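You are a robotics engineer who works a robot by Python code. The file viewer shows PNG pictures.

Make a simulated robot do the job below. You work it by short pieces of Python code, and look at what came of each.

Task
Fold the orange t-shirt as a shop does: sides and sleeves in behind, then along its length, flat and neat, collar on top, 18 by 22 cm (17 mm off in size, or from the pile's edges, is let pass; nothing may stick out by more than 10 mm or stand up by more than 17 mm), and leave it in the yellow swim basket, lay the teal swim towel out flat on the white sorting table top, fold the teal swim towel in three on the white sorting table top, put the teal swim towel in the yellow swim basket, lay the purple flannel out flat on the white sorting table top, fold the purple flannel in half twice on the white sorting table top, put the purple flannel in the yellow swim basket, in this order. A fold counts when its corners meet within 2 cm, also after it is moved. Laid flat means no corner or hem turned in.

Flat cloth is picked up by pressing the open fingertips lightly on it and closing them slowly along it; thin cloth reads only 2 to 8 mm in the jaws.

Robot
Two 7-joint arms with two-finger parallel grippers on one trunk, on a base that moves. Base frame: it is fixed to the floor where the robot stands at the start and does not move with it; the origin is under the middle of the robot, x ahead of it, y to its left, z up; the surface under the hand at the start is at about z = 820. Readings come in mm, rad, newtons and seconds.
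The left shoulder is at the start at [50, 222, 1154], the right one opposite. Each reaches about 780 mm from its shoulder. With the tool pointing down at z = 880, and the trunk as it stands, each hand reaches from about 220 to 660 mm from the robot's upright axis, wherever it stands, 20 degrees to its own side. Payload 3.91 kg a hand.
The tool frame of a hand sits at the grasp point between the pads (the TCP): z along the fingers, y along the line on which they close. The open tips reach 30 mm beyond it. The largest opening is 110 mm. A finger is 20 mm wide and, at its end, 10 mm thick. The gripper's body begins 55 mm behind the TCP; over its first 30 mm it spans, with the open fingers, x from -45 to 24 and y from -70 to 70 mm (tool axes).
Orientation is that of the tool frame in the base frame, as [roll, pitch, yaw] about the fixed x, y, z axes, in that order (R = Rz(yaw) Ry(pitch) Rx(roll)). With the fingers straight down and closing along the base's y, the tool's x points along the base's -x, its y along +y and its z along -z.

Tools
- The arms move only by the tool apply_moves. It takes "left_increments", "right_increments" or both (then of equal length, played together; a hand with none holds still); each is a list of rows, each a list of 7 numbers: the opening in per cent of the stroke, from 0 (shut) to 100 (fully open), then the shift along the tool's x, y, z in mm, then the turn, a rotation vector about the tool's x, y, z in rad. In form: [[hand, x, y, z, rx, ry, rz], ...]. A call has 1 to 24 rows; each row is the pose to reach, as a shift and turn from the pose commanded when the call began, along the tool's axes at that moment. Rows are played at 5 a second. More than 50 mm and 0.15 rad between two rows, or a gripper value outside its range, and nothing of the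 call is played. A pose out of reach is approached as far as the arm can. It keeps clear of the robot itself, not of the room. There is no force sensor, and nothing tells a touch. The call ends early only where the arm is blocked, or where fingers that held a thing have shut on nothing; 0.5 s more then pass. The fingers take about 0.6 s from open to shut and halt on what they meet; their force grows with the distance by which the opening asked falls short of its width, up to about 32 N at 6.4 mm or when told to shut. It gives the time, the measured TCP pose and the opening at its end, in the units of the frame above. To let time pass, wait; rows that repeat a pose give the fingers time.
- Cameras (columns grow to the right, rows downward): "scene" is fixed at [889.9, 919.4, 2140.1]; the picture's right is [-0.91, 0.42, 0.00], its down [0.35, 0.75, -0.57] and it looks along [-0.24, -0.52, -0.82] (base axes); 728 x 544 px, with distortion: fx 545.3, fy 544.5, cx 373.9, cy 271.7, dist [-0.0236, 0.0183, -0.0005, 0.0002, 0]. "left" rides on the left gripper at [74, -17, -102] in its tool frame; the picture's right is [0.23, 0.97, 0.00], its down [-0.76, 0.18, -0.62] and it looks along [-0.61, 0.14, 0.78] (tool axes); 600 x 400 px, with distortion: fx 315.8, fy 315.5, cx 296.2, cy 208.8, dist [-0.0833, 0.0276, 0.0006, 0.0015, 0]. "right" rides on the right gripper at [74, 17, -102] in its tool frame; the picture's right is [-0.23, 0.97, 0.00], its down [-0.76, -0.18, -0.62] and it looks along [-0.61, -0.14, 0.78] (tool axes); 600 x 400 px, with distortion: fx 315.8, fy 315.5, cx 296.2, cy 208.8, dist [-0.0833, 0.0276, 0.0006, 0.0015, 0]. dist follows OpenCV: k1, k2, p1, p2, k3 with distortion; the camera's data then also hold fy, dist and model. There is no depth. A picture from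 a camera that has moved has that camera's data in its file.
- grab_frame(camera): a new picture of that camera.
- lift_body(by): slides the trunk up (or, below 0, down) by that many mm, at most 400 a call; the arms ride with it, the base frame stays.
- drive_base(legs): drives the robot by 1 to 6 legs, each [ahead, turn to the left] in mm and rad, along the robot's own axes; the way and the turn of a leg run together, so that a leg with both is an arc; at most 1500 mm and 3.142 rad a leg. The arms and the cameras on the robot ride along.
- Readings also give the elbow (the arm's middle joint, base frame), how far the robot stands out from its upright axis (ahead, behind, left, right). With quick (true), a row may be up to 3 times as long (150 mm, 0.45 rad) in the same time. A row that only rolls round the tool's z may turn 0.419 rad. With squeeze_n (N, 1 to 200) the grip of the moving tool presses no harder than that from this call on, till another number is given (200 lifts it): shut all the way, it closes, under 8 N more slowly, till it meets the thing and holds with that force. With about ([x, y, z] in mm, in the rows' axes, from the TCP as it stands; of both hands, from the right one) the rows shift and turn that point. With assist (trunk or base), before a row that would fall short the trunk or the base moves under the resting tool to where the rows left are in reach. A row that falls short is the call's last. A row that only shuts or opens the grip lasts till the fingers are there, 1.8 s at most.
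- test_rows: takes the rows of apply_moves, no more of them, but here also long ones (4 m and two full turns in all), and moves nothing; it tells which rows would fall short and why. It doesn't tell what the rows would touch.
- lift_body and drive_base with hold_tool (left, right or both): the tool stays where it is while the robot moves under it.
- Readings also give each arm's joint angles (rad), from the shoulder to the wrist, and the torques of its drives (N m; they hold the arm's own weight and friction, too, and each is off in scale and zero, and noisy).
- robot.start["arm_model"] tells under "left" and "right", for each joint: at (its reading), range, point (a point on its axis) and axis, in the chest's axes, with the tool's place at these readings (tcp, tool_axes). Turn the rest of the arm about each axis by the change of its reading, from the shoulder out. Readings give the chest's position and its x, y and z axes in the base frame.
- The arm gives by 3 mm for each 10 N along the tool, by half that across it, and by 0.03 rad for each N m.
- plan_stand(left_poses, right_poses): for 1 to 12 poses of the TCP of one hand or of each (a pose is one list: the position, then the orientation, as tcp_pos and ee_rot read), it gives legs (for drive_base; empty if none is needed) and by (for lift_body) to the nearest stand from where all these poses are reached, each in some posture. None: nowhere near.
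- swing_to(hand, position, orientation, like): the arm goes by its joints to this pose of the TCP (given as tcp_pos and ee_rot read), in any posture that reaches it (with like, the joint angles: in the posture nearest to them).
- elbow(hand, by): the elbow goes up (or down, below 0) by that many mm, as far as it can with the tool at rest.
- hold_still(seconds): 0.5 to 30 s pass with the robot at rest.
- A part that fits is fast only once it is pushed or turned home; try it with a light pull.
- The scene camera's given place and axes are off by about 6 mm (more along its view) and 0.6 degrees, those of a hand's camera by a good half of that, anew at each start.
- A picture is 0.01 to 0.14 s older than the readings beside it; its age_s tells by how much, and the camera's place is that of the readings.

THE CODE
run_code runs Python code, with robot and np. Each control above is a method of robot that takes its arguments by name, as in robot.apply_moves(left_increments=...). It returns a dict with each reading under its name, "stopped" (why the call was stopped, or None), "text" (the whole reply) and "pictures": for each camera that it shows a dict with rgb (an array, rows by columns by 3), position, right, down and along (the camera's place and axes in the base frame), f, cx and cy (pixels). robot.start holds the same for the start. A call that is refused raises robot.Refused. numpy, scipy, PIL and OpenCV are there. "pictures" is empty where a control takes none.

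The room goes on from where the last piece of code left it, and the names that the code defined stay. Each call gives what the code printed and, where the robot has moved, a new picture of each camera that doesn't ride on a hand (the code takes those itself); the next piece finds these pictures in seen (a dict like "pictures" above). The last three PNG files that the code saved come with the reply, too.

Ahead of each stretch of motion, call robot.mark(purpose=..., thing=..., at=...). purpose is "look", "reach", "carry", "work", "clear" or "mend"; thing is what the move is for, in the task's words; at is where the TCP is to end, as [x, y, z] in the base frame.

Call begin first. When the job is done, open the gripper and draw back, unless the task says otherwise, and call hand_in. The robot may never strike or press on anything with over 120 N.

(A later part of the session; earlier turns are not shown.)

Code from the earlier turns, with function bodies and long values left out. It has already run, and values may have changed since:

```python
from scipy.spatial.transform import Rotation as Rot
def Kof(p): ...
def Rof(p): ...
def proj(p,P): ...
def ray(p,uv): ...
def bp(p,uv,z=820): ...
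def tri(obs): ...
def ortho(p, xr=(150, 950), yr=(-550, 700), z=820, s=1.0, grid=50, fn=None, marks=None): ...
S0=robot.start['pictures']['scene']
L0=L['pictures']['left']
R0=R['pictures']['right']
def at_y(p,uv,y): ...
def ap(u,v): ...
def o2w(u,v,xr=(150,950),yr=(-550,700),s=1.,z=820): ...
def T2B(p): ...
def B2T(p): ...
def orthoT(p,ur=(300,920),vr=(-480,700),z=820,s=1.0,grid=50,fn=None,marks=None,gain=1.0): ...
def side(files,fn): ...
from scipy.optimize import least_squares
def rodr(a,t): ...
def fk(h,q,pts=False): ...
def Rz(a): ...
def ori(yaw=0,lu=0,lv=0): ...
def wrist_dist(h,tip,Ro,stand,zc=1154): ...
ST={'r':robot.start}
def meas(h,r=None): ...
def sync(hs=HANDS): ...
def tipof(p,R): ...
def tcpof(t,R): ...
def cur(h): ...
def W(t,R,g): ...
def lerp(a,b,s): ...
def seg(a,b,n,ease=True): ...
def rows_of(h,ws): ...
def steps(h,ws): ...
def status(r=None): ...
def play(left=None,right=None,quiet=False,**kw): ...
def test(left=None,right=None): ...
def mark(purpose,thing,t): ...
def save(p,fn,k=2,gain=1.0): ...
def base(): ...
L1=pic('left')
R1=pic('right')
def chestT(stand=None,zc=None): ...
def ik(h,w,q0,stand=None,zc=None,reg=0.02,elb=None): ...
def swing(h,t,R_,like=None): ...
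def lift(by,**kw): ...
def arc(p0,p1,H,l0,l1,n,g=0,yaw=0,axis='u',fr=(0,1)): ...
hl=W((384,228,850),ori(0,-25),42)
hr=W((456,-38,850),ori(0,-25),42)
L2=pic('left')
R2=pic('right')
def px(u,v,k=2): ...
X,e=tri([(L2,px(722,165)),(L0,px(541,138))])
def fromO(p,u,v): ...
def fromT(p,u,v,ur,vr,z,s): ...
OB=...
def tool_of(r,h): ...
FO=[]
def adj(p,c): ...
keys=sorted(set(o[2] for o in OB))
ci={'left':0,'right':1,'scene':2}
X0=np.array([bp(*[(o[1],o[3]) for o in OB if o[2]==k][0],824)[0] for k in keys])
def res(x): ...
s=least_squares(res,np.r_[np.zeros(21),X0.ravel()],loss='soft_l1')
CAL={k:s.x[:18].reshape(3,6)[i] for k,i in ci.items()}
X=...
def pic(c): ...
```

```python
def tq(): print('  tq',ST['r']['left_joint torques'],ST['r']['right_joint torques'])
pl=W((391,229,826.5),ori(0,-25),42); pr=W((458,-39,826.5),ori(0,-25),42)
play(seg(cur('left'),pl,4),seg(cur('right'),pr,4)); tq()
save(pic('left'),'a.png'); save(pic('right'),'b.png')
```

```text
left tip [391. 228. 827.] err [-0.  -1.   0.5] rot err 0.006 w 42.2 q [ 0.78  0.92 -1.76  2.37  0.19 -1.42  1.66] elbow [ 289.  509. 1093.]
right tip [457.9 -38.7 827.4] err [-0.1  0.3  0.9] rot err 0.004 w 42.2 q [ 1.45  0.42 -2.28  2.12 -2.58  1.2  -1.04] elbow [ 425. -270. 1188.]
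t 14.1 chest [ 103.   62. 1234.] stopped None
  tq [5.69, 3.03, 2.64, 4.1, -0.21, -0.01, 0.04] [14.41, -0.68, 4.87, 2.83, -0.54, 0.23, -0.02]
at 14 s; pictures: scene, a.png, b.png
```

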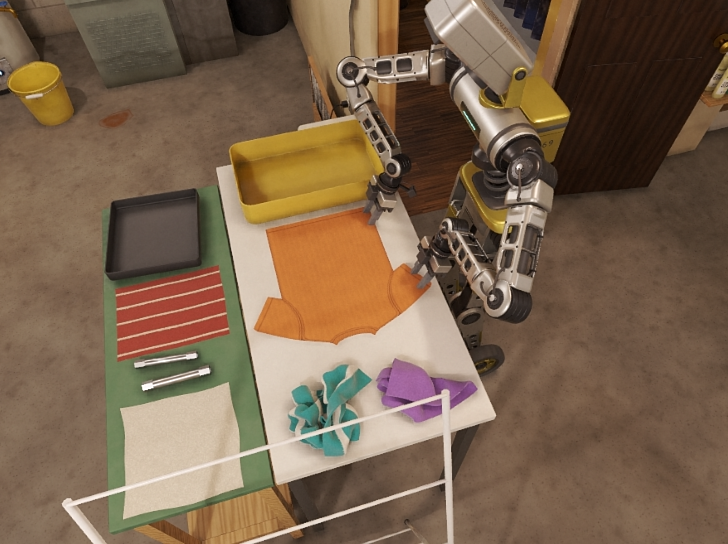

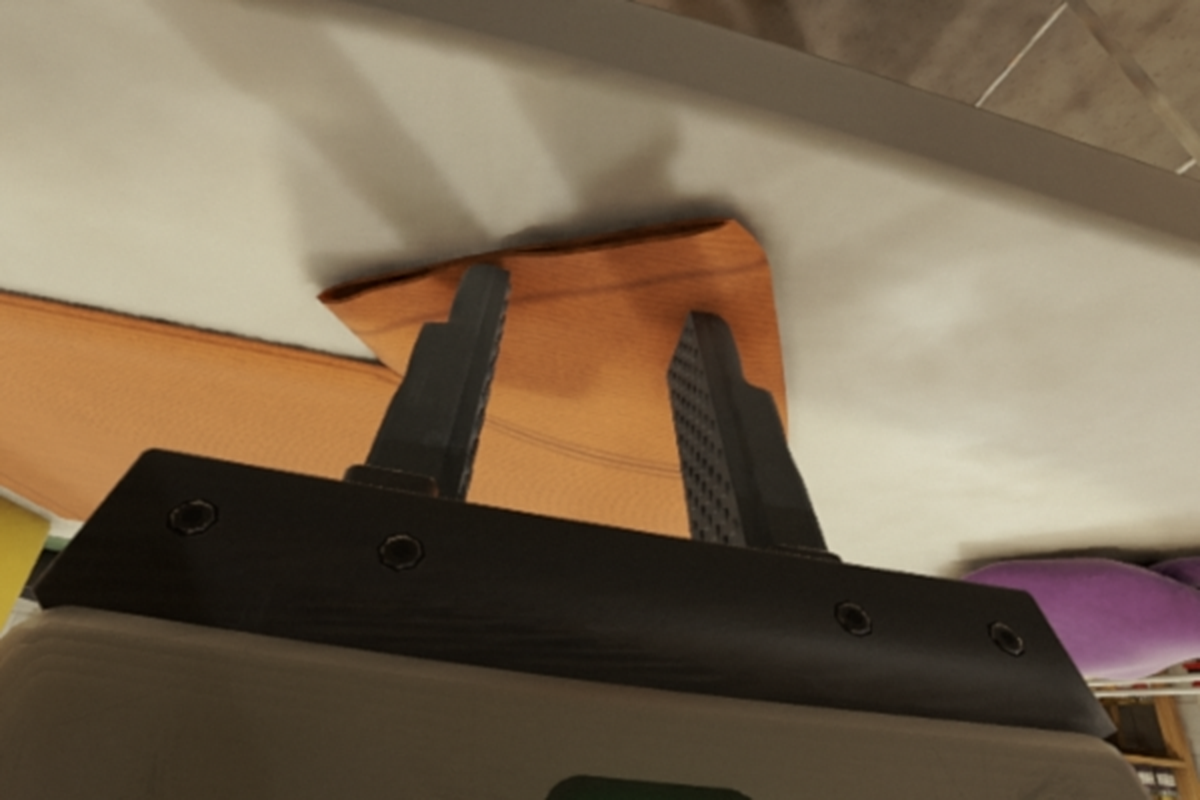

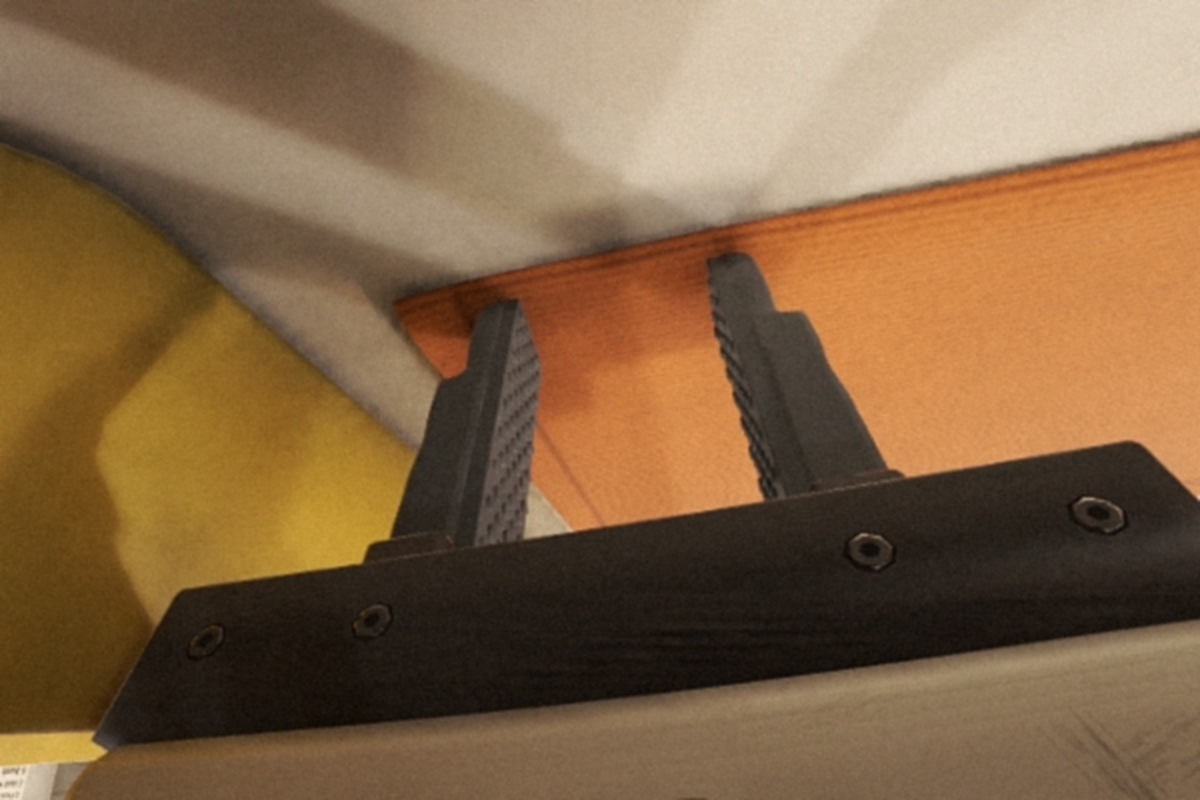

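```python
pl=W((391,229,823),ori(0,-25),42); pr=W((458,-39,823),ori(0,-25),42)
play([pl],[pr]); tq()
```

```text
left tip [391.1 228.1 826.4] err [ 0.1 -0.9  3.4] rot err 0.009 w 42.2 q [ 0.78  0.92 -1.76  2.36  0.18 -1.41  1.66] elbow [ 289.  510. 1093.]
right tip [458.1 -38.6 826.2] err [0.1 0.4 3.2] rot err 0.006 w 42.2 q [ 1.44  0.42 -2.29  2.11 -2.58  1.2  -1.04] elbow [ 425. -269. 1187.]
t 14.5 chest [ 102.   62. 1234.] stopped None
  tq [3.51, 3.41, 1.3, 2.09, 0.27, 0.15, 0.04] [11.67, -1.17, 3.87, 2.39, -0.1, 0.04, -0.05]
at 14 s; pictures: scene
```

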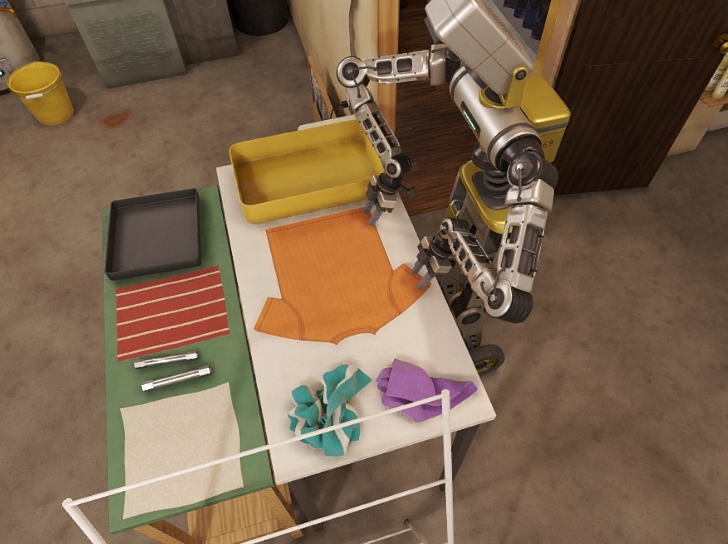

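```python
def closing(w,gs): return [W(w[0],w[1],g) for g in gs]
pl=W((391,229,824.3),ori(0,-25),42); pr=W((458,-39,824.3),ori(0,-25),42)
mark('work','orange t-shirt',(391,229,826))
gs=[35,28,21,14,7,0,0]
play(closing(pl,gs),closing(pr,gs)); tq()
save(pic('left'),'a.png'); save(pic('right'),'b.png')
```

```text
left tip [391.5 227.9 826.5] err [ 0.5 -1.1  2.2] rot err 0.01 w 3.3 q [ 0.78  0.93 -1.76  2.36  0.19 -1.4   1.66] elbow [ 288.  510. 1093.]
right tip [457.3 -38.4 826.3] err [-0.7  0.6  2. ] rot err 0.004 w 3.3 q [ 1.45  0.42 -2.28  2.12 -2.58  1.2  -1.04] elbow [ 425. -270. 1187.]
t 17.1 chest [ 103.   62. 1234.] stopped None
  tq [5.0, 3.16, 1.87, 2.79, 0.03, -0.13, 0.06] [13.18, -0.17, 3.79, 2.42, -0.14, 0.33, -0.07]
at 17 s; pictures: scene, a.png, b.png
```

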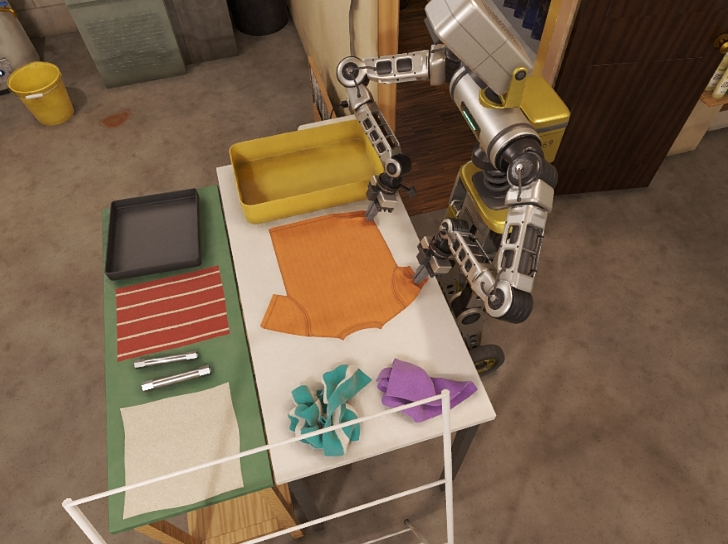

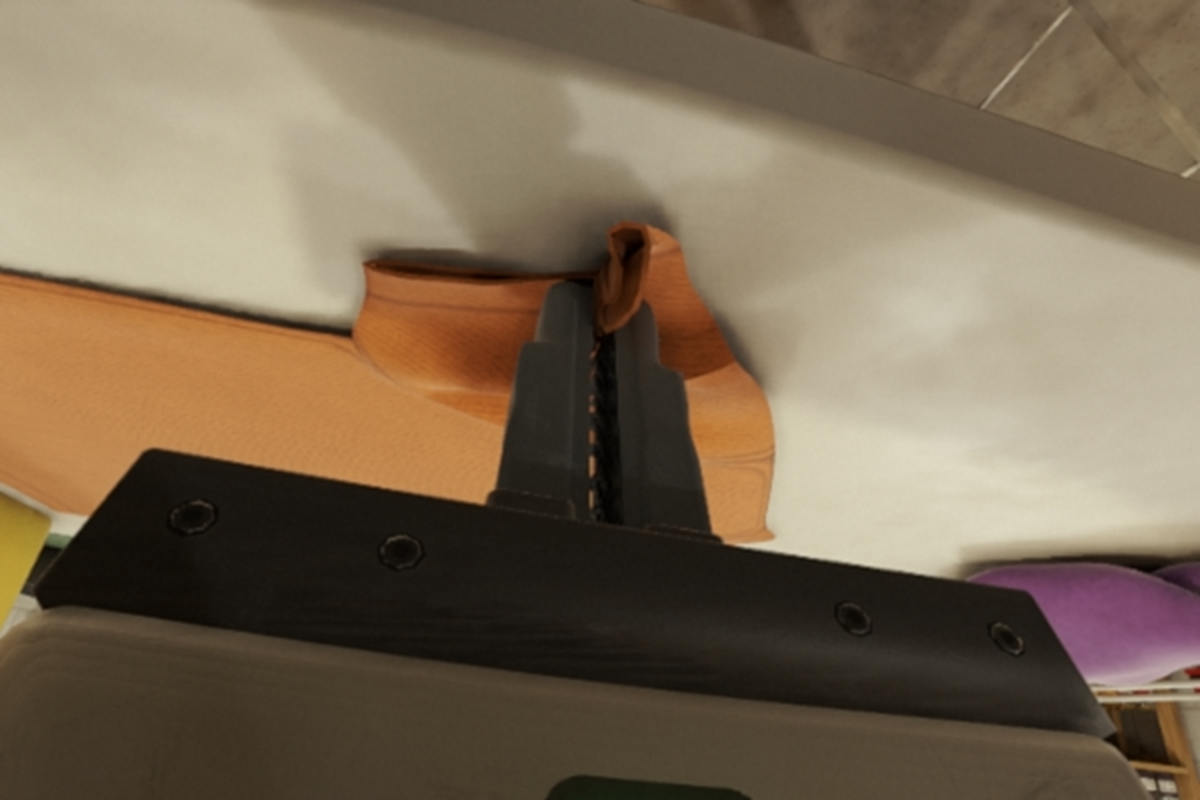

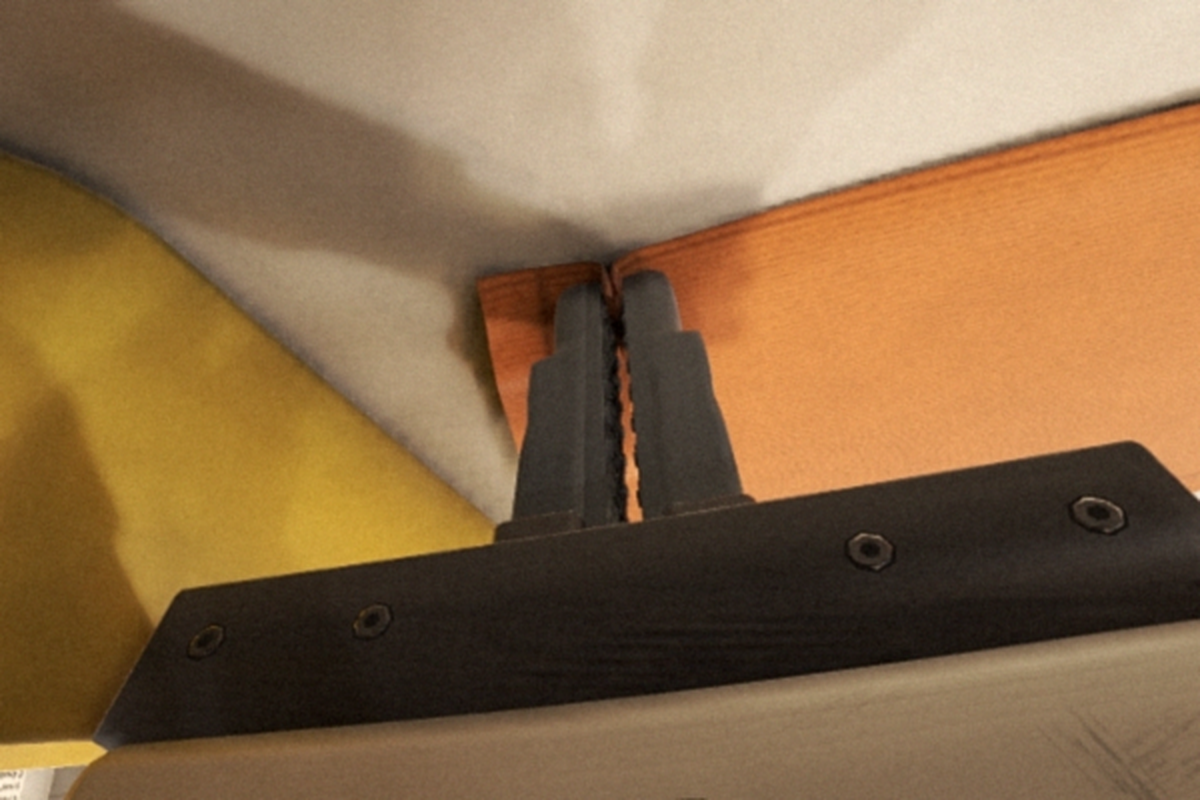

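```python
S=pic('scene'); orthoT(S,ur=(320,900),vr=(-150,420),z=824,s=2,fn='a.png');
```

```text
at 17 s; pictures: a.png
```

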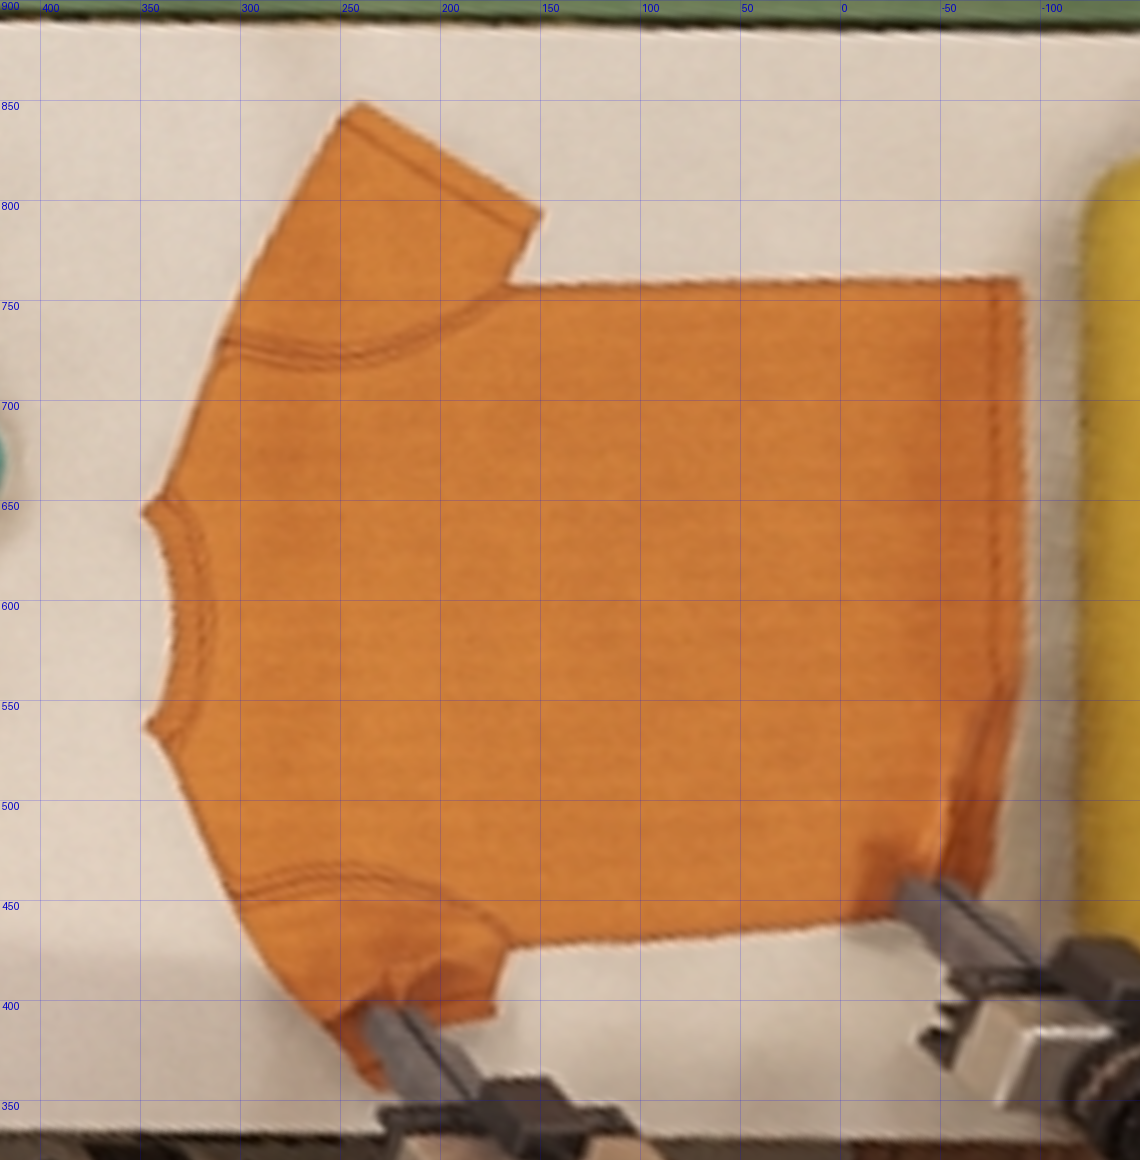

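```python
wl=arc((391,229,826.5),(612,221,852),85,-25,20,16); wr=arc((458,-39,826.5),(553,-37,850),35,-25,33,16)
print(steps('left',wl),steps('right',wr))
mark('work','orange t-shirt',(612,221,852))
play(wl,wr)
def look(ur=(320,900),vr=(-150,420),z=826,s=2,hands=True,marks=None):
    global S,PL,PR
    S=pic('scene'); PL=pic('left'); PR=pic('right')
    if hands: save(PL,'b.png'); save(PR,'c.png')
    orthoT(S,ur=ur,vr=vr,z=z,s=s,fn='a.png',marks=marks)
look()
```

```text
(np.float64(28.676298359505054), 0.06009714724902107) (np.float64(14.13442946338895), 0.07745854534318276)
left tip [612.2 220.3 852.5] err [ 0.2 -0.7  0.5] rot err 0.005 w 3.3 q [ 1.21  0.23 -1.44  0.7   1.46 -1.64  0.46] elbow [ 430.  332. 1132.]
right tip [552.8 -36.7 851. ] err [-0.2  0.3  1. ] rot err 0.0 w 3.3 q [ 1.32  0.05 -1.97  0.61 -1.08  1.64 -2.64] elbow [ 439. -159. 1154.]
t 20.8 chest [ 103.   62. 1234.] stopped None
at 21 s; pictures: scene, b.png, c.png, a.png
```

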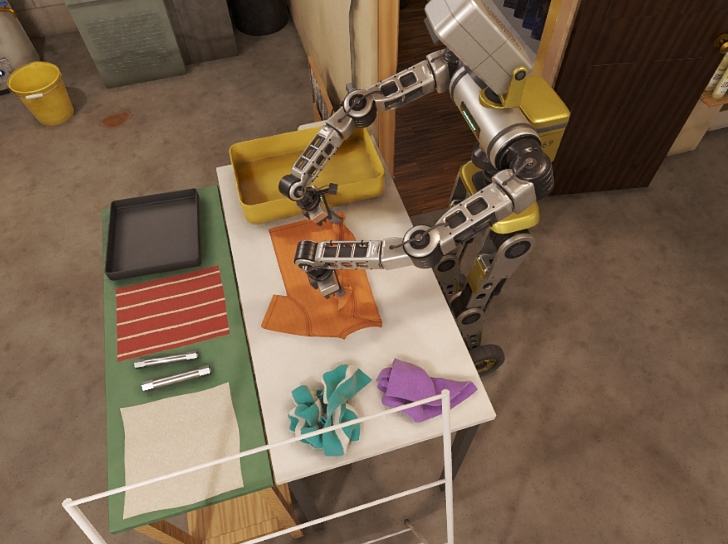

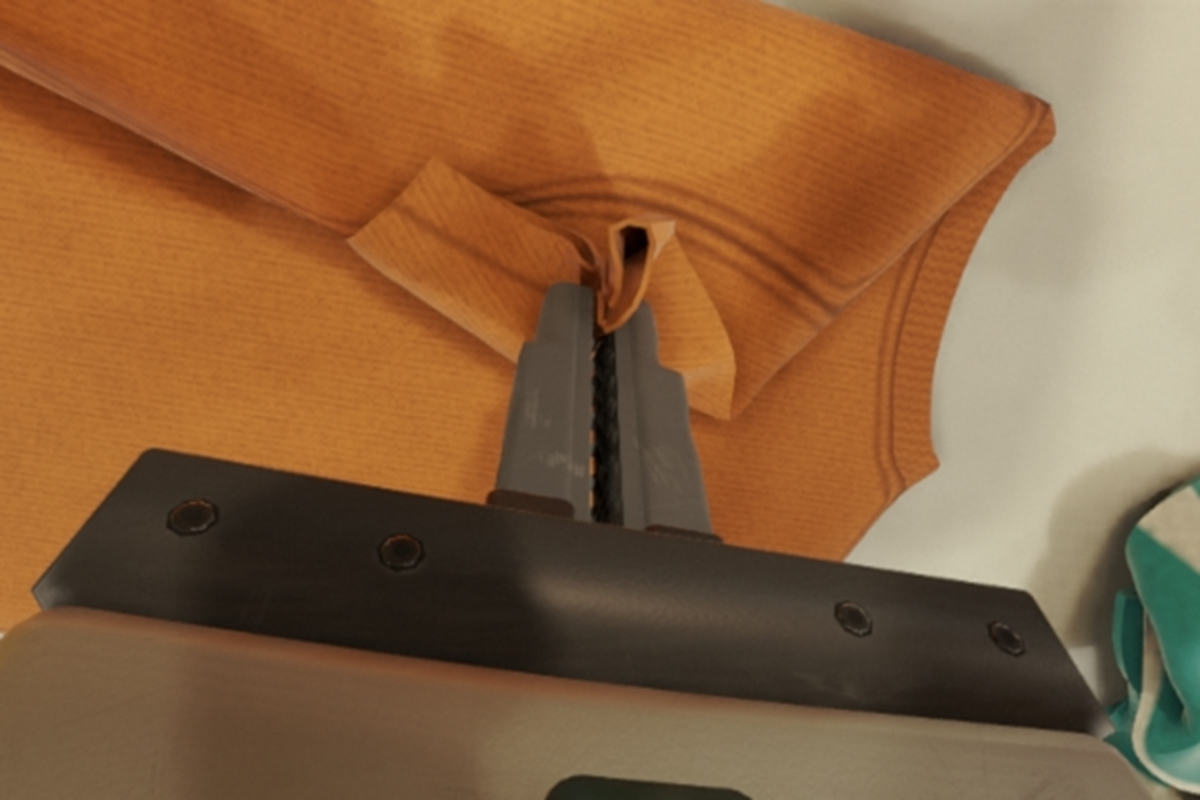

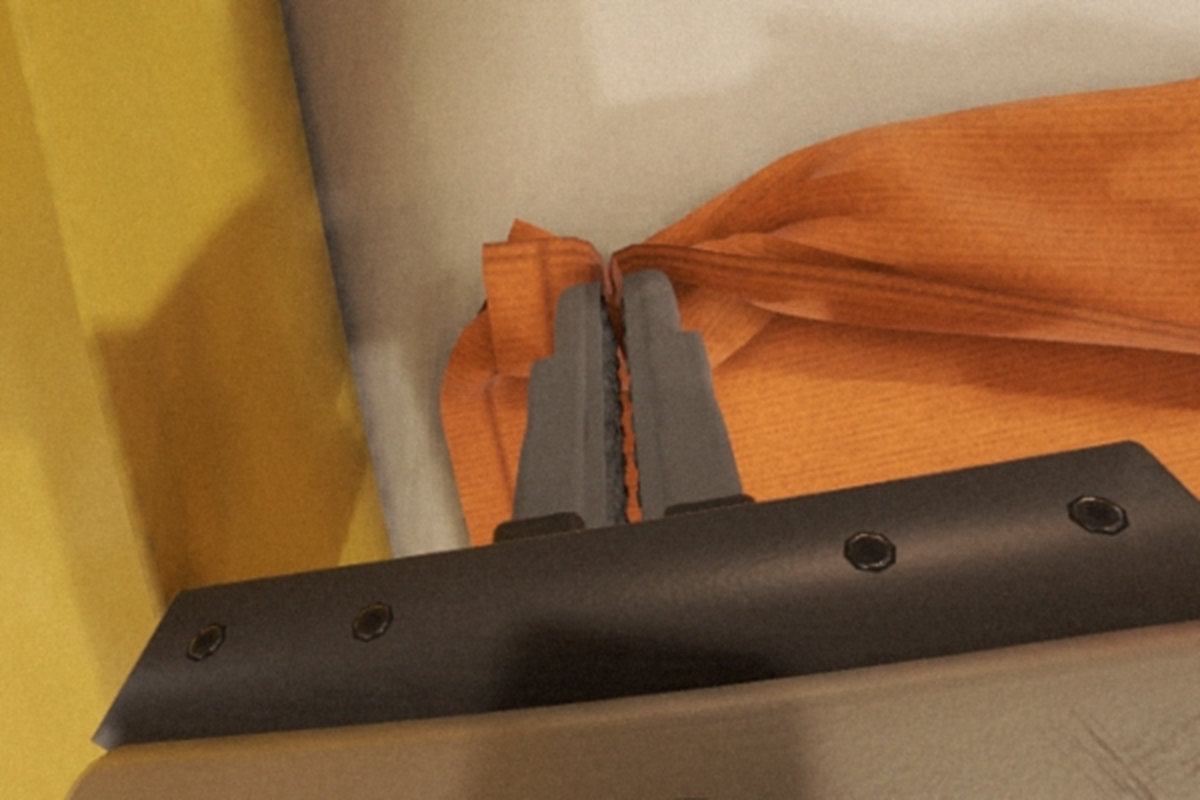

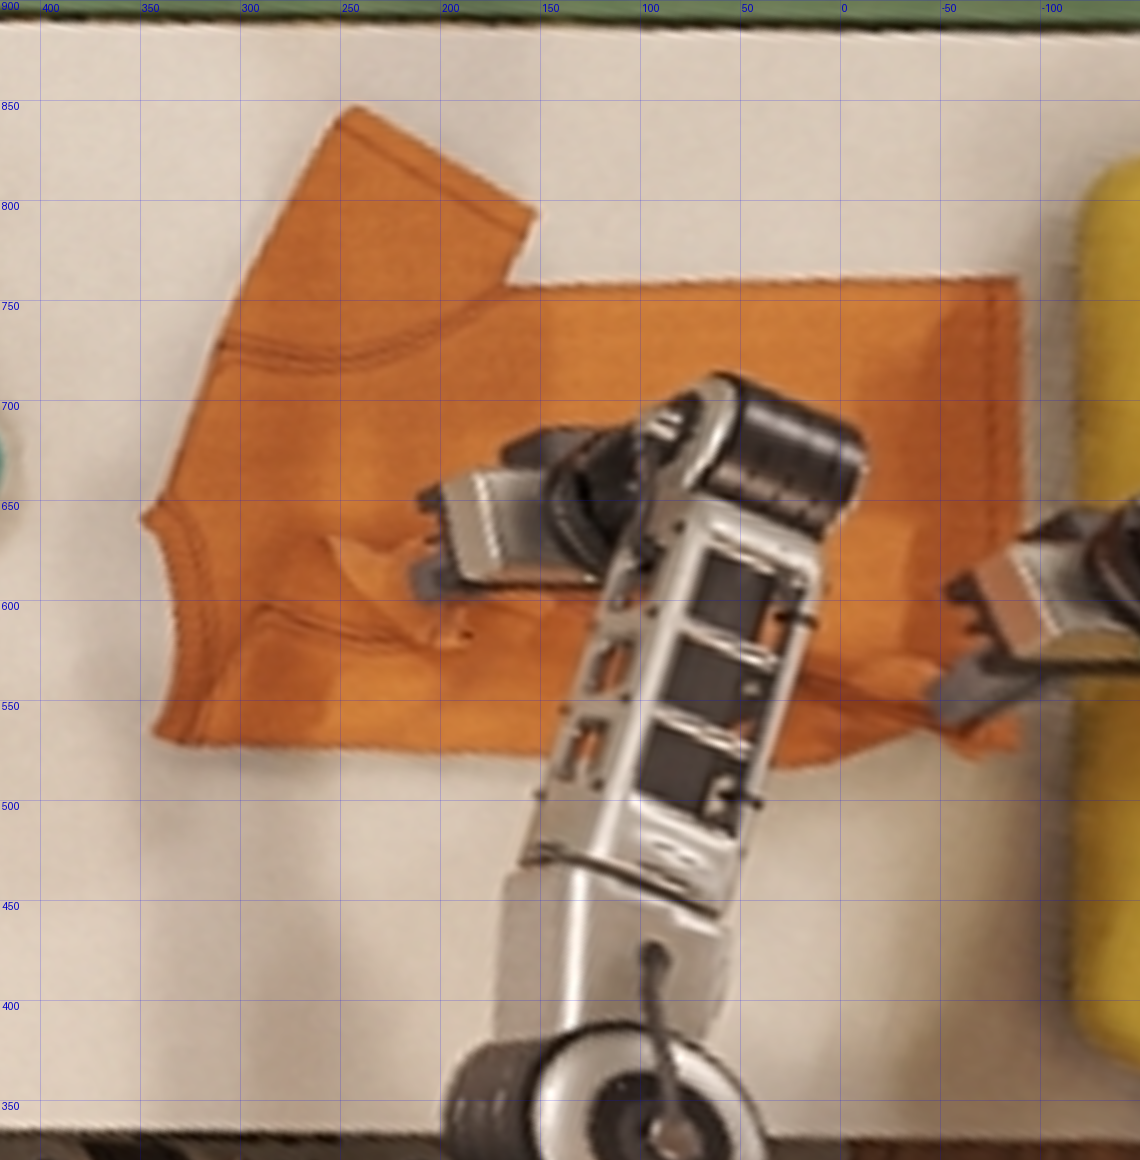

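```python
def ikpath(h,ws,stand=None,zc=None,q0=None,show=True):
    q=np.array(ST['r'][h+'_joint angles']) if q0 is None else q0; out=[]
    for w in ws:
        q,e,el=ik(h,w,q,stand,zc,reg=0.05); out.append((q,e,el))
        if show: print('  ',h,w[0].round(),q.round(2),round(e,1),el.round())
    return q
for zc in (1154,1080):
    print(zc)
    ikpath('left',[cur('left'),W((595,221,858),ori(0,40),0),W((585,221,860),ori(0,55),0),W((585,221,860),ori(0,65),0)],(212,61,0),zc)
    ikpath('right',[cur('right'),W((540,-37,856),ori(0,50),0),W((535,-37,858),ori(0,60),0),W((535,-37,858),ori(0,70),0)],(212,61,0),zc)
```

```text
1154
   left [612. 221. 852.] [ 1.22  0.62 -1.39  1.58  1.57 -1.75  0.96] 0.0 [ 501.  441. 1071.]
   left [595. 221. 858.] [ 1.2   0.49 -1.39  1.27  1.76 -1.97  0.85] 0.0 [ 517.  406. 1059.]
   left [585. 221. 860.] [ 1.33  0.36 -1.74  0.99  2.1  -2.01  0.69] 0.0 [ 538.  371. 1082.]
   left [585. 221. 860.] [ 1.49  0.09 -2.53  0.71  2.74 -2.01  0.34] 0.0 [ 557.  299. 1113.]
   right [553. -37. 850.] [ 1.56  0.43 -1.96  1.55 -1.06  1.47 -2.15] 0.0 [ 540. -269. 1144.]
   right [540. -37. 856.] [ 1.45  0.35 -1.93  1.31 -0.88  1.7  -2.27] 0.0 [ 545. -245. 1114.]
   right [535. -37. 858.] [ 1.38  0.28 -1.93  1.14 -0.79  1.85 -2.33] 0.0 [ 547. -226. 1093.]
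   right [535. -37. 858.] [ 1.32  0.18 -1.98  0.92 -0.69  2.01 -2.41] 0.0 [ 547. -198. 1073.]
1080
   left [612. 221. 852.] [ 1.35  0.64 -1.34  1.63  1.7  -1.87  1.03] 0.0 [ 508.  445. 1030.]
   left [595. 221. 858.] [ 1.4   0.53 -1.47  1.35  1.97 -2.01  0.93] 0.0 [ 525.  417. 1036.]
   left [585. 221. 860.] [ 1.56  0.41 -1.9   1.13  2.33 -2.01  0.75] 0.0 [ 542.  384. 1070.]
   left [585. 221. 860.] [ 1.72  0.14 -2.57  0.94  2.84 -2.01  0.4 ] 0.6 [ 557.  314. 1107.]
   right [553. -37. 850.] [ 1.7   0.47 -1.9   1.63 -0.95  1.57 -2.09] 0.0 [ 534. -279. 1109.]
   right [540. -37. 856.] [ 1.6   0.4  -1.89  1.42 -0.78  1.78 -2.17] 0.0 [ 544. -259. 1081.]
   right [535. -37. 858.] [ 1.53  0.35 -1.89  1.29 -0.69  1.9  -2.21] 0.0 [ 548. -245. 1061.]
   right [535. -37. 858.] [ 1.5   0.26 -2.    1.12 -0.54  2.01 -2.29] 0.0 [ 553. -221. 1051.]
at 21 s; pictures: none, as the robot has not moved
```

```python
mark('work','orange t-shirt',(585,221,858))
lift(-80,hold_tool='both'); status()
r=robot.drive_base(legs=[[108,0]],hold_tool='both'); ST['r']=r; status(); sync(); print(base())
wl=seg(cur('left'),W((582,222,858),ori(0,47),0),7); wr=seg(cur('right'),W((535,-37,858),ori(0,63),0),7)
test(wl,wr);
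```

```text
left tip [612.4 220.1 853.9] err [0. 0. 0.] rot err 0.0 w 3.3 q [ 1.33  0.33 -1.41  0.9   1.52 -1.78  0.58] elbow [ 434.  360. 1088.]
right tip [552.9 -36.7 851.8] err [0. 0. 0.] rot err 0.0 w 3.3 q [ 1.51  0.17 -1.96  0.87 -1.01  1.69 -2.5 ] elbow [ 447. -193. 1129.]
t 22.6 chest [ 103.   62. 1155.] stopped None
left tip [613.2 220.5 852.5] err [ 0.8  0.4 -1.4] rot err 0.002 w 3.3 q [ 1.23  0.63 -1.4   1.59  1.58 -1.74  0.96] elbow [ 502.  442. 1073.]
right tip [553.7 -36.9 850.9] err [ 0.8 -0.2 -0.9] rot err 0.003 w 3.3 q [ 1.58  0.42 -1.98  1.55 -1.03  1.46 -2.16] elbow [ 540. -266. 1150.]
t 25.2 chest [ 212.   61. 1154.] stopped None
(np.float64(211.87240952914368), np.float64(62.6720199157074), np.float64(-0.24952179329227928))
every row is in reach
at 25 s; pictures: scene
```

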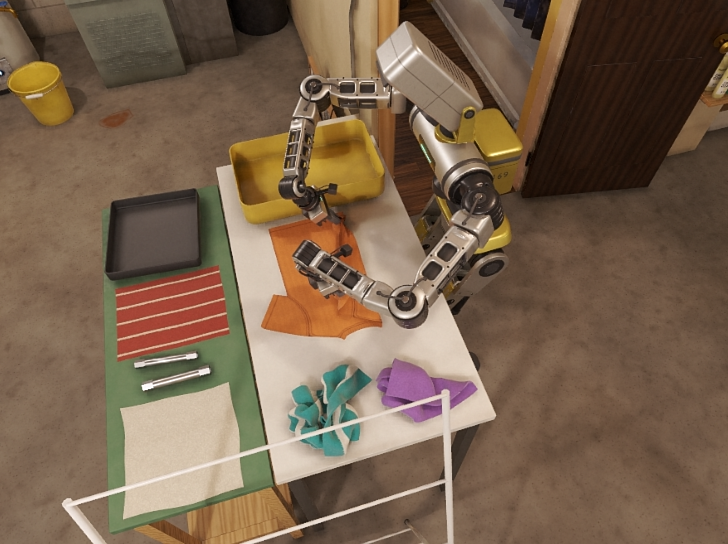

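```python
play(wl,wr); look()
```

```text
left tip [581.1 221.5 858.7] err [-0.9 -0.5  0.7] rot err 0.006 w 3.3 q [ 1.35  0.47 -1.69  1.21  2.03 -1.89  0.78] elbow [ 529.  400. 1090.]
right tip [534.2 -37.4 858.4] err [-0.8 -0.4  0.4] rot err 0.006 w 3.3 q [ 1.38  0.24 -1.97  1.07 -0.74  1.89 -2.37] elbow [ 546. -217. 1089.]
t 26.9 chest [ 211.   61. 1153.] stopped None
at 27 s; pictures: scene, b.png, c.png, a.png
```

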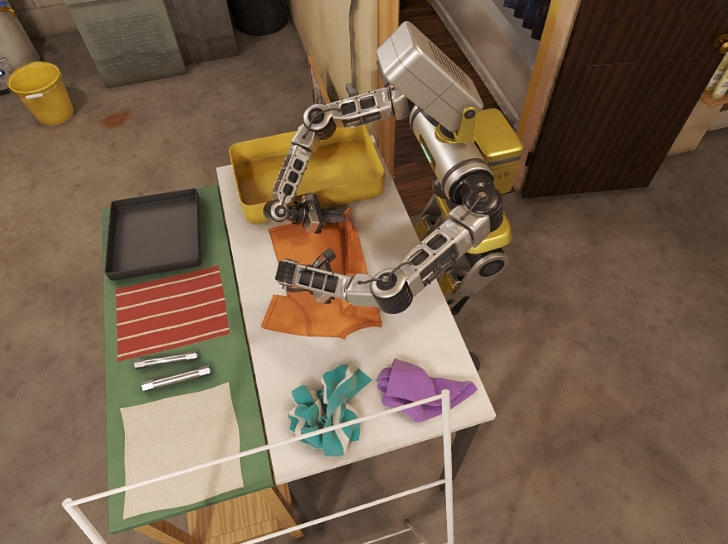

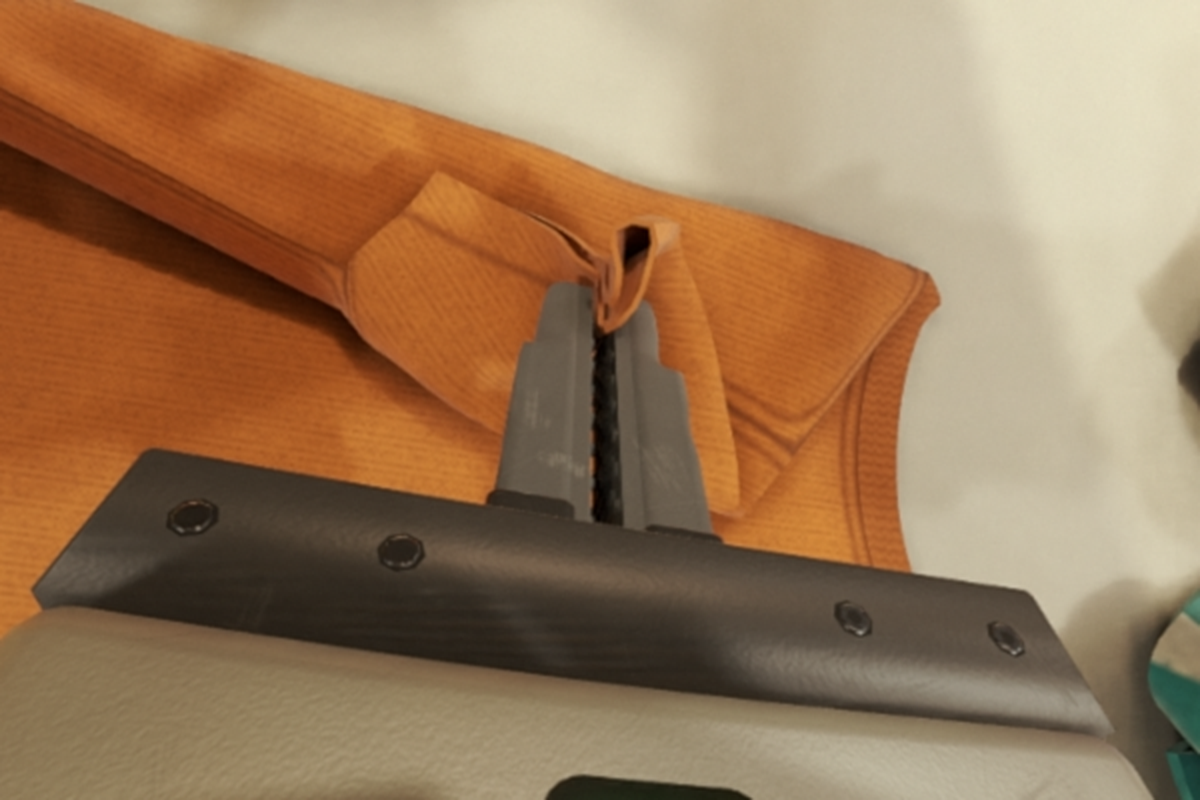

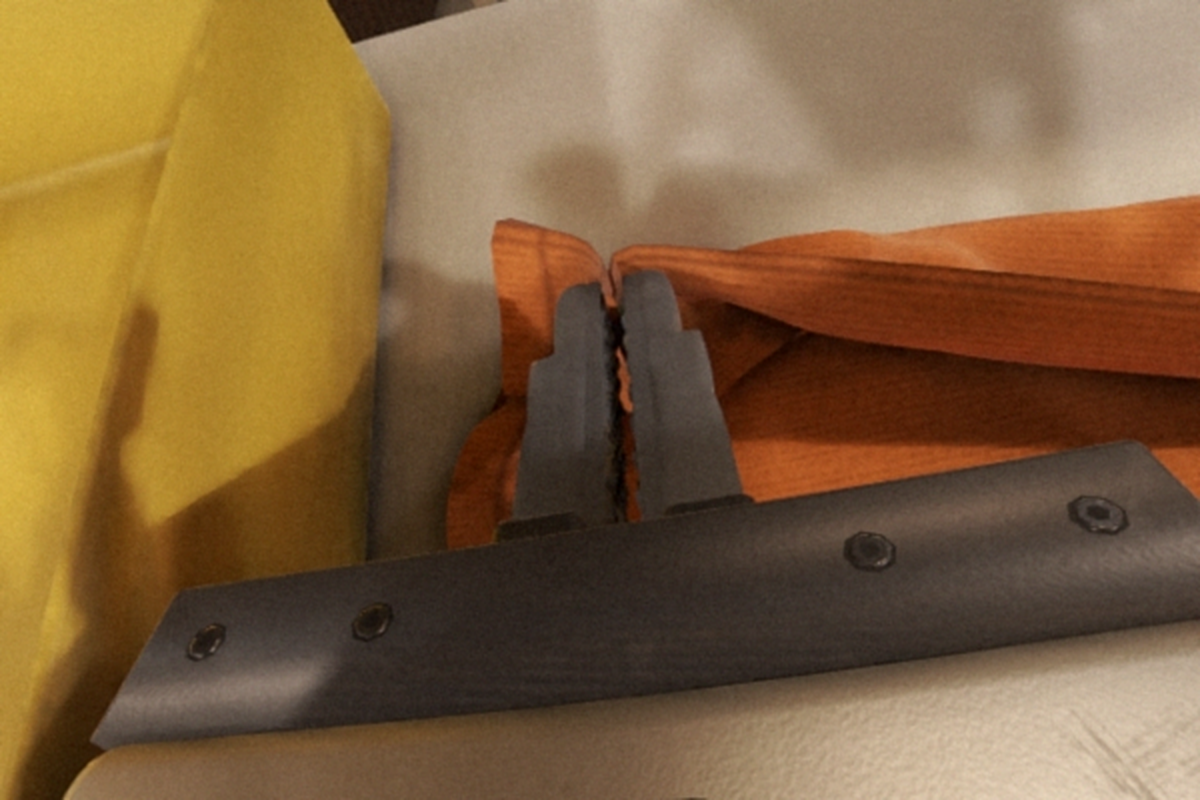

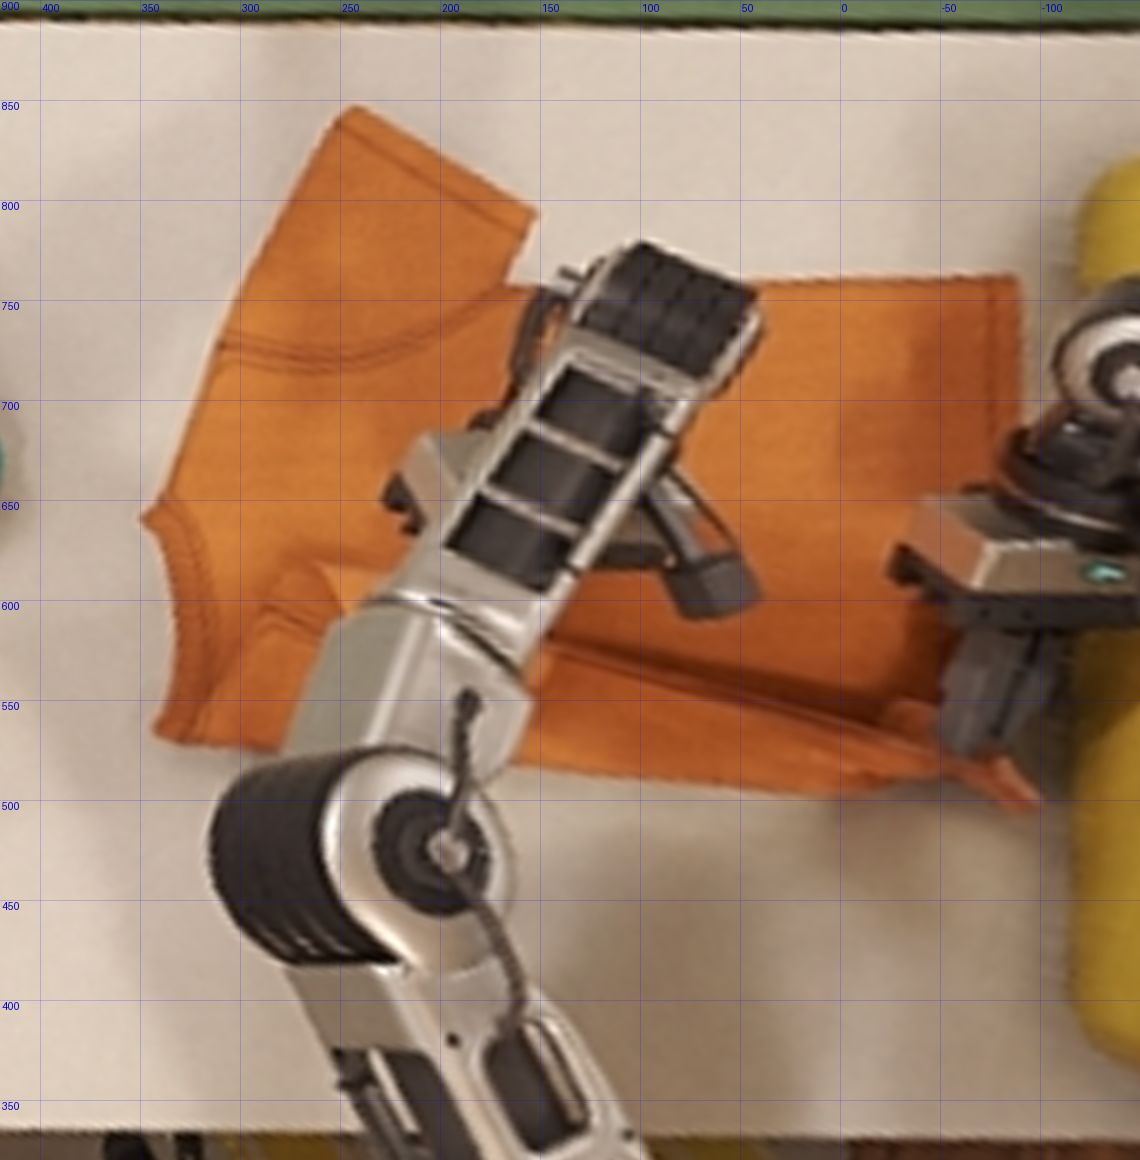

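```python
mark('mend','orange t-shirt',(500,224,942))
wl=seg(cur('left'),W((500,224,942),ori(0,47),0),7)
play(wl); look()
```

```text
left tip [498.9 224.  942.6] err [-1.1 -0.   0.6] rot err 0.004 w 3.3 q [ 1.51  0.71 -1.69  1.74  2.21 -1.83  1.1 ] elbow [ 500.  461. 1136.]
right tip [534.3 -37.3 858.4] err [-0.7 -0.3  0.4] rot err 0.005 w 3.3 q [ 1.38  0.25 -1.97  1.07 -0.74  1.89 -2.37] elbow [ 546. -217. 1090.]
t 29.0 chest [ 211.   61. 1153.] stopped None
at 29 s; pictures: scene, b.png, c.png, a.png
```

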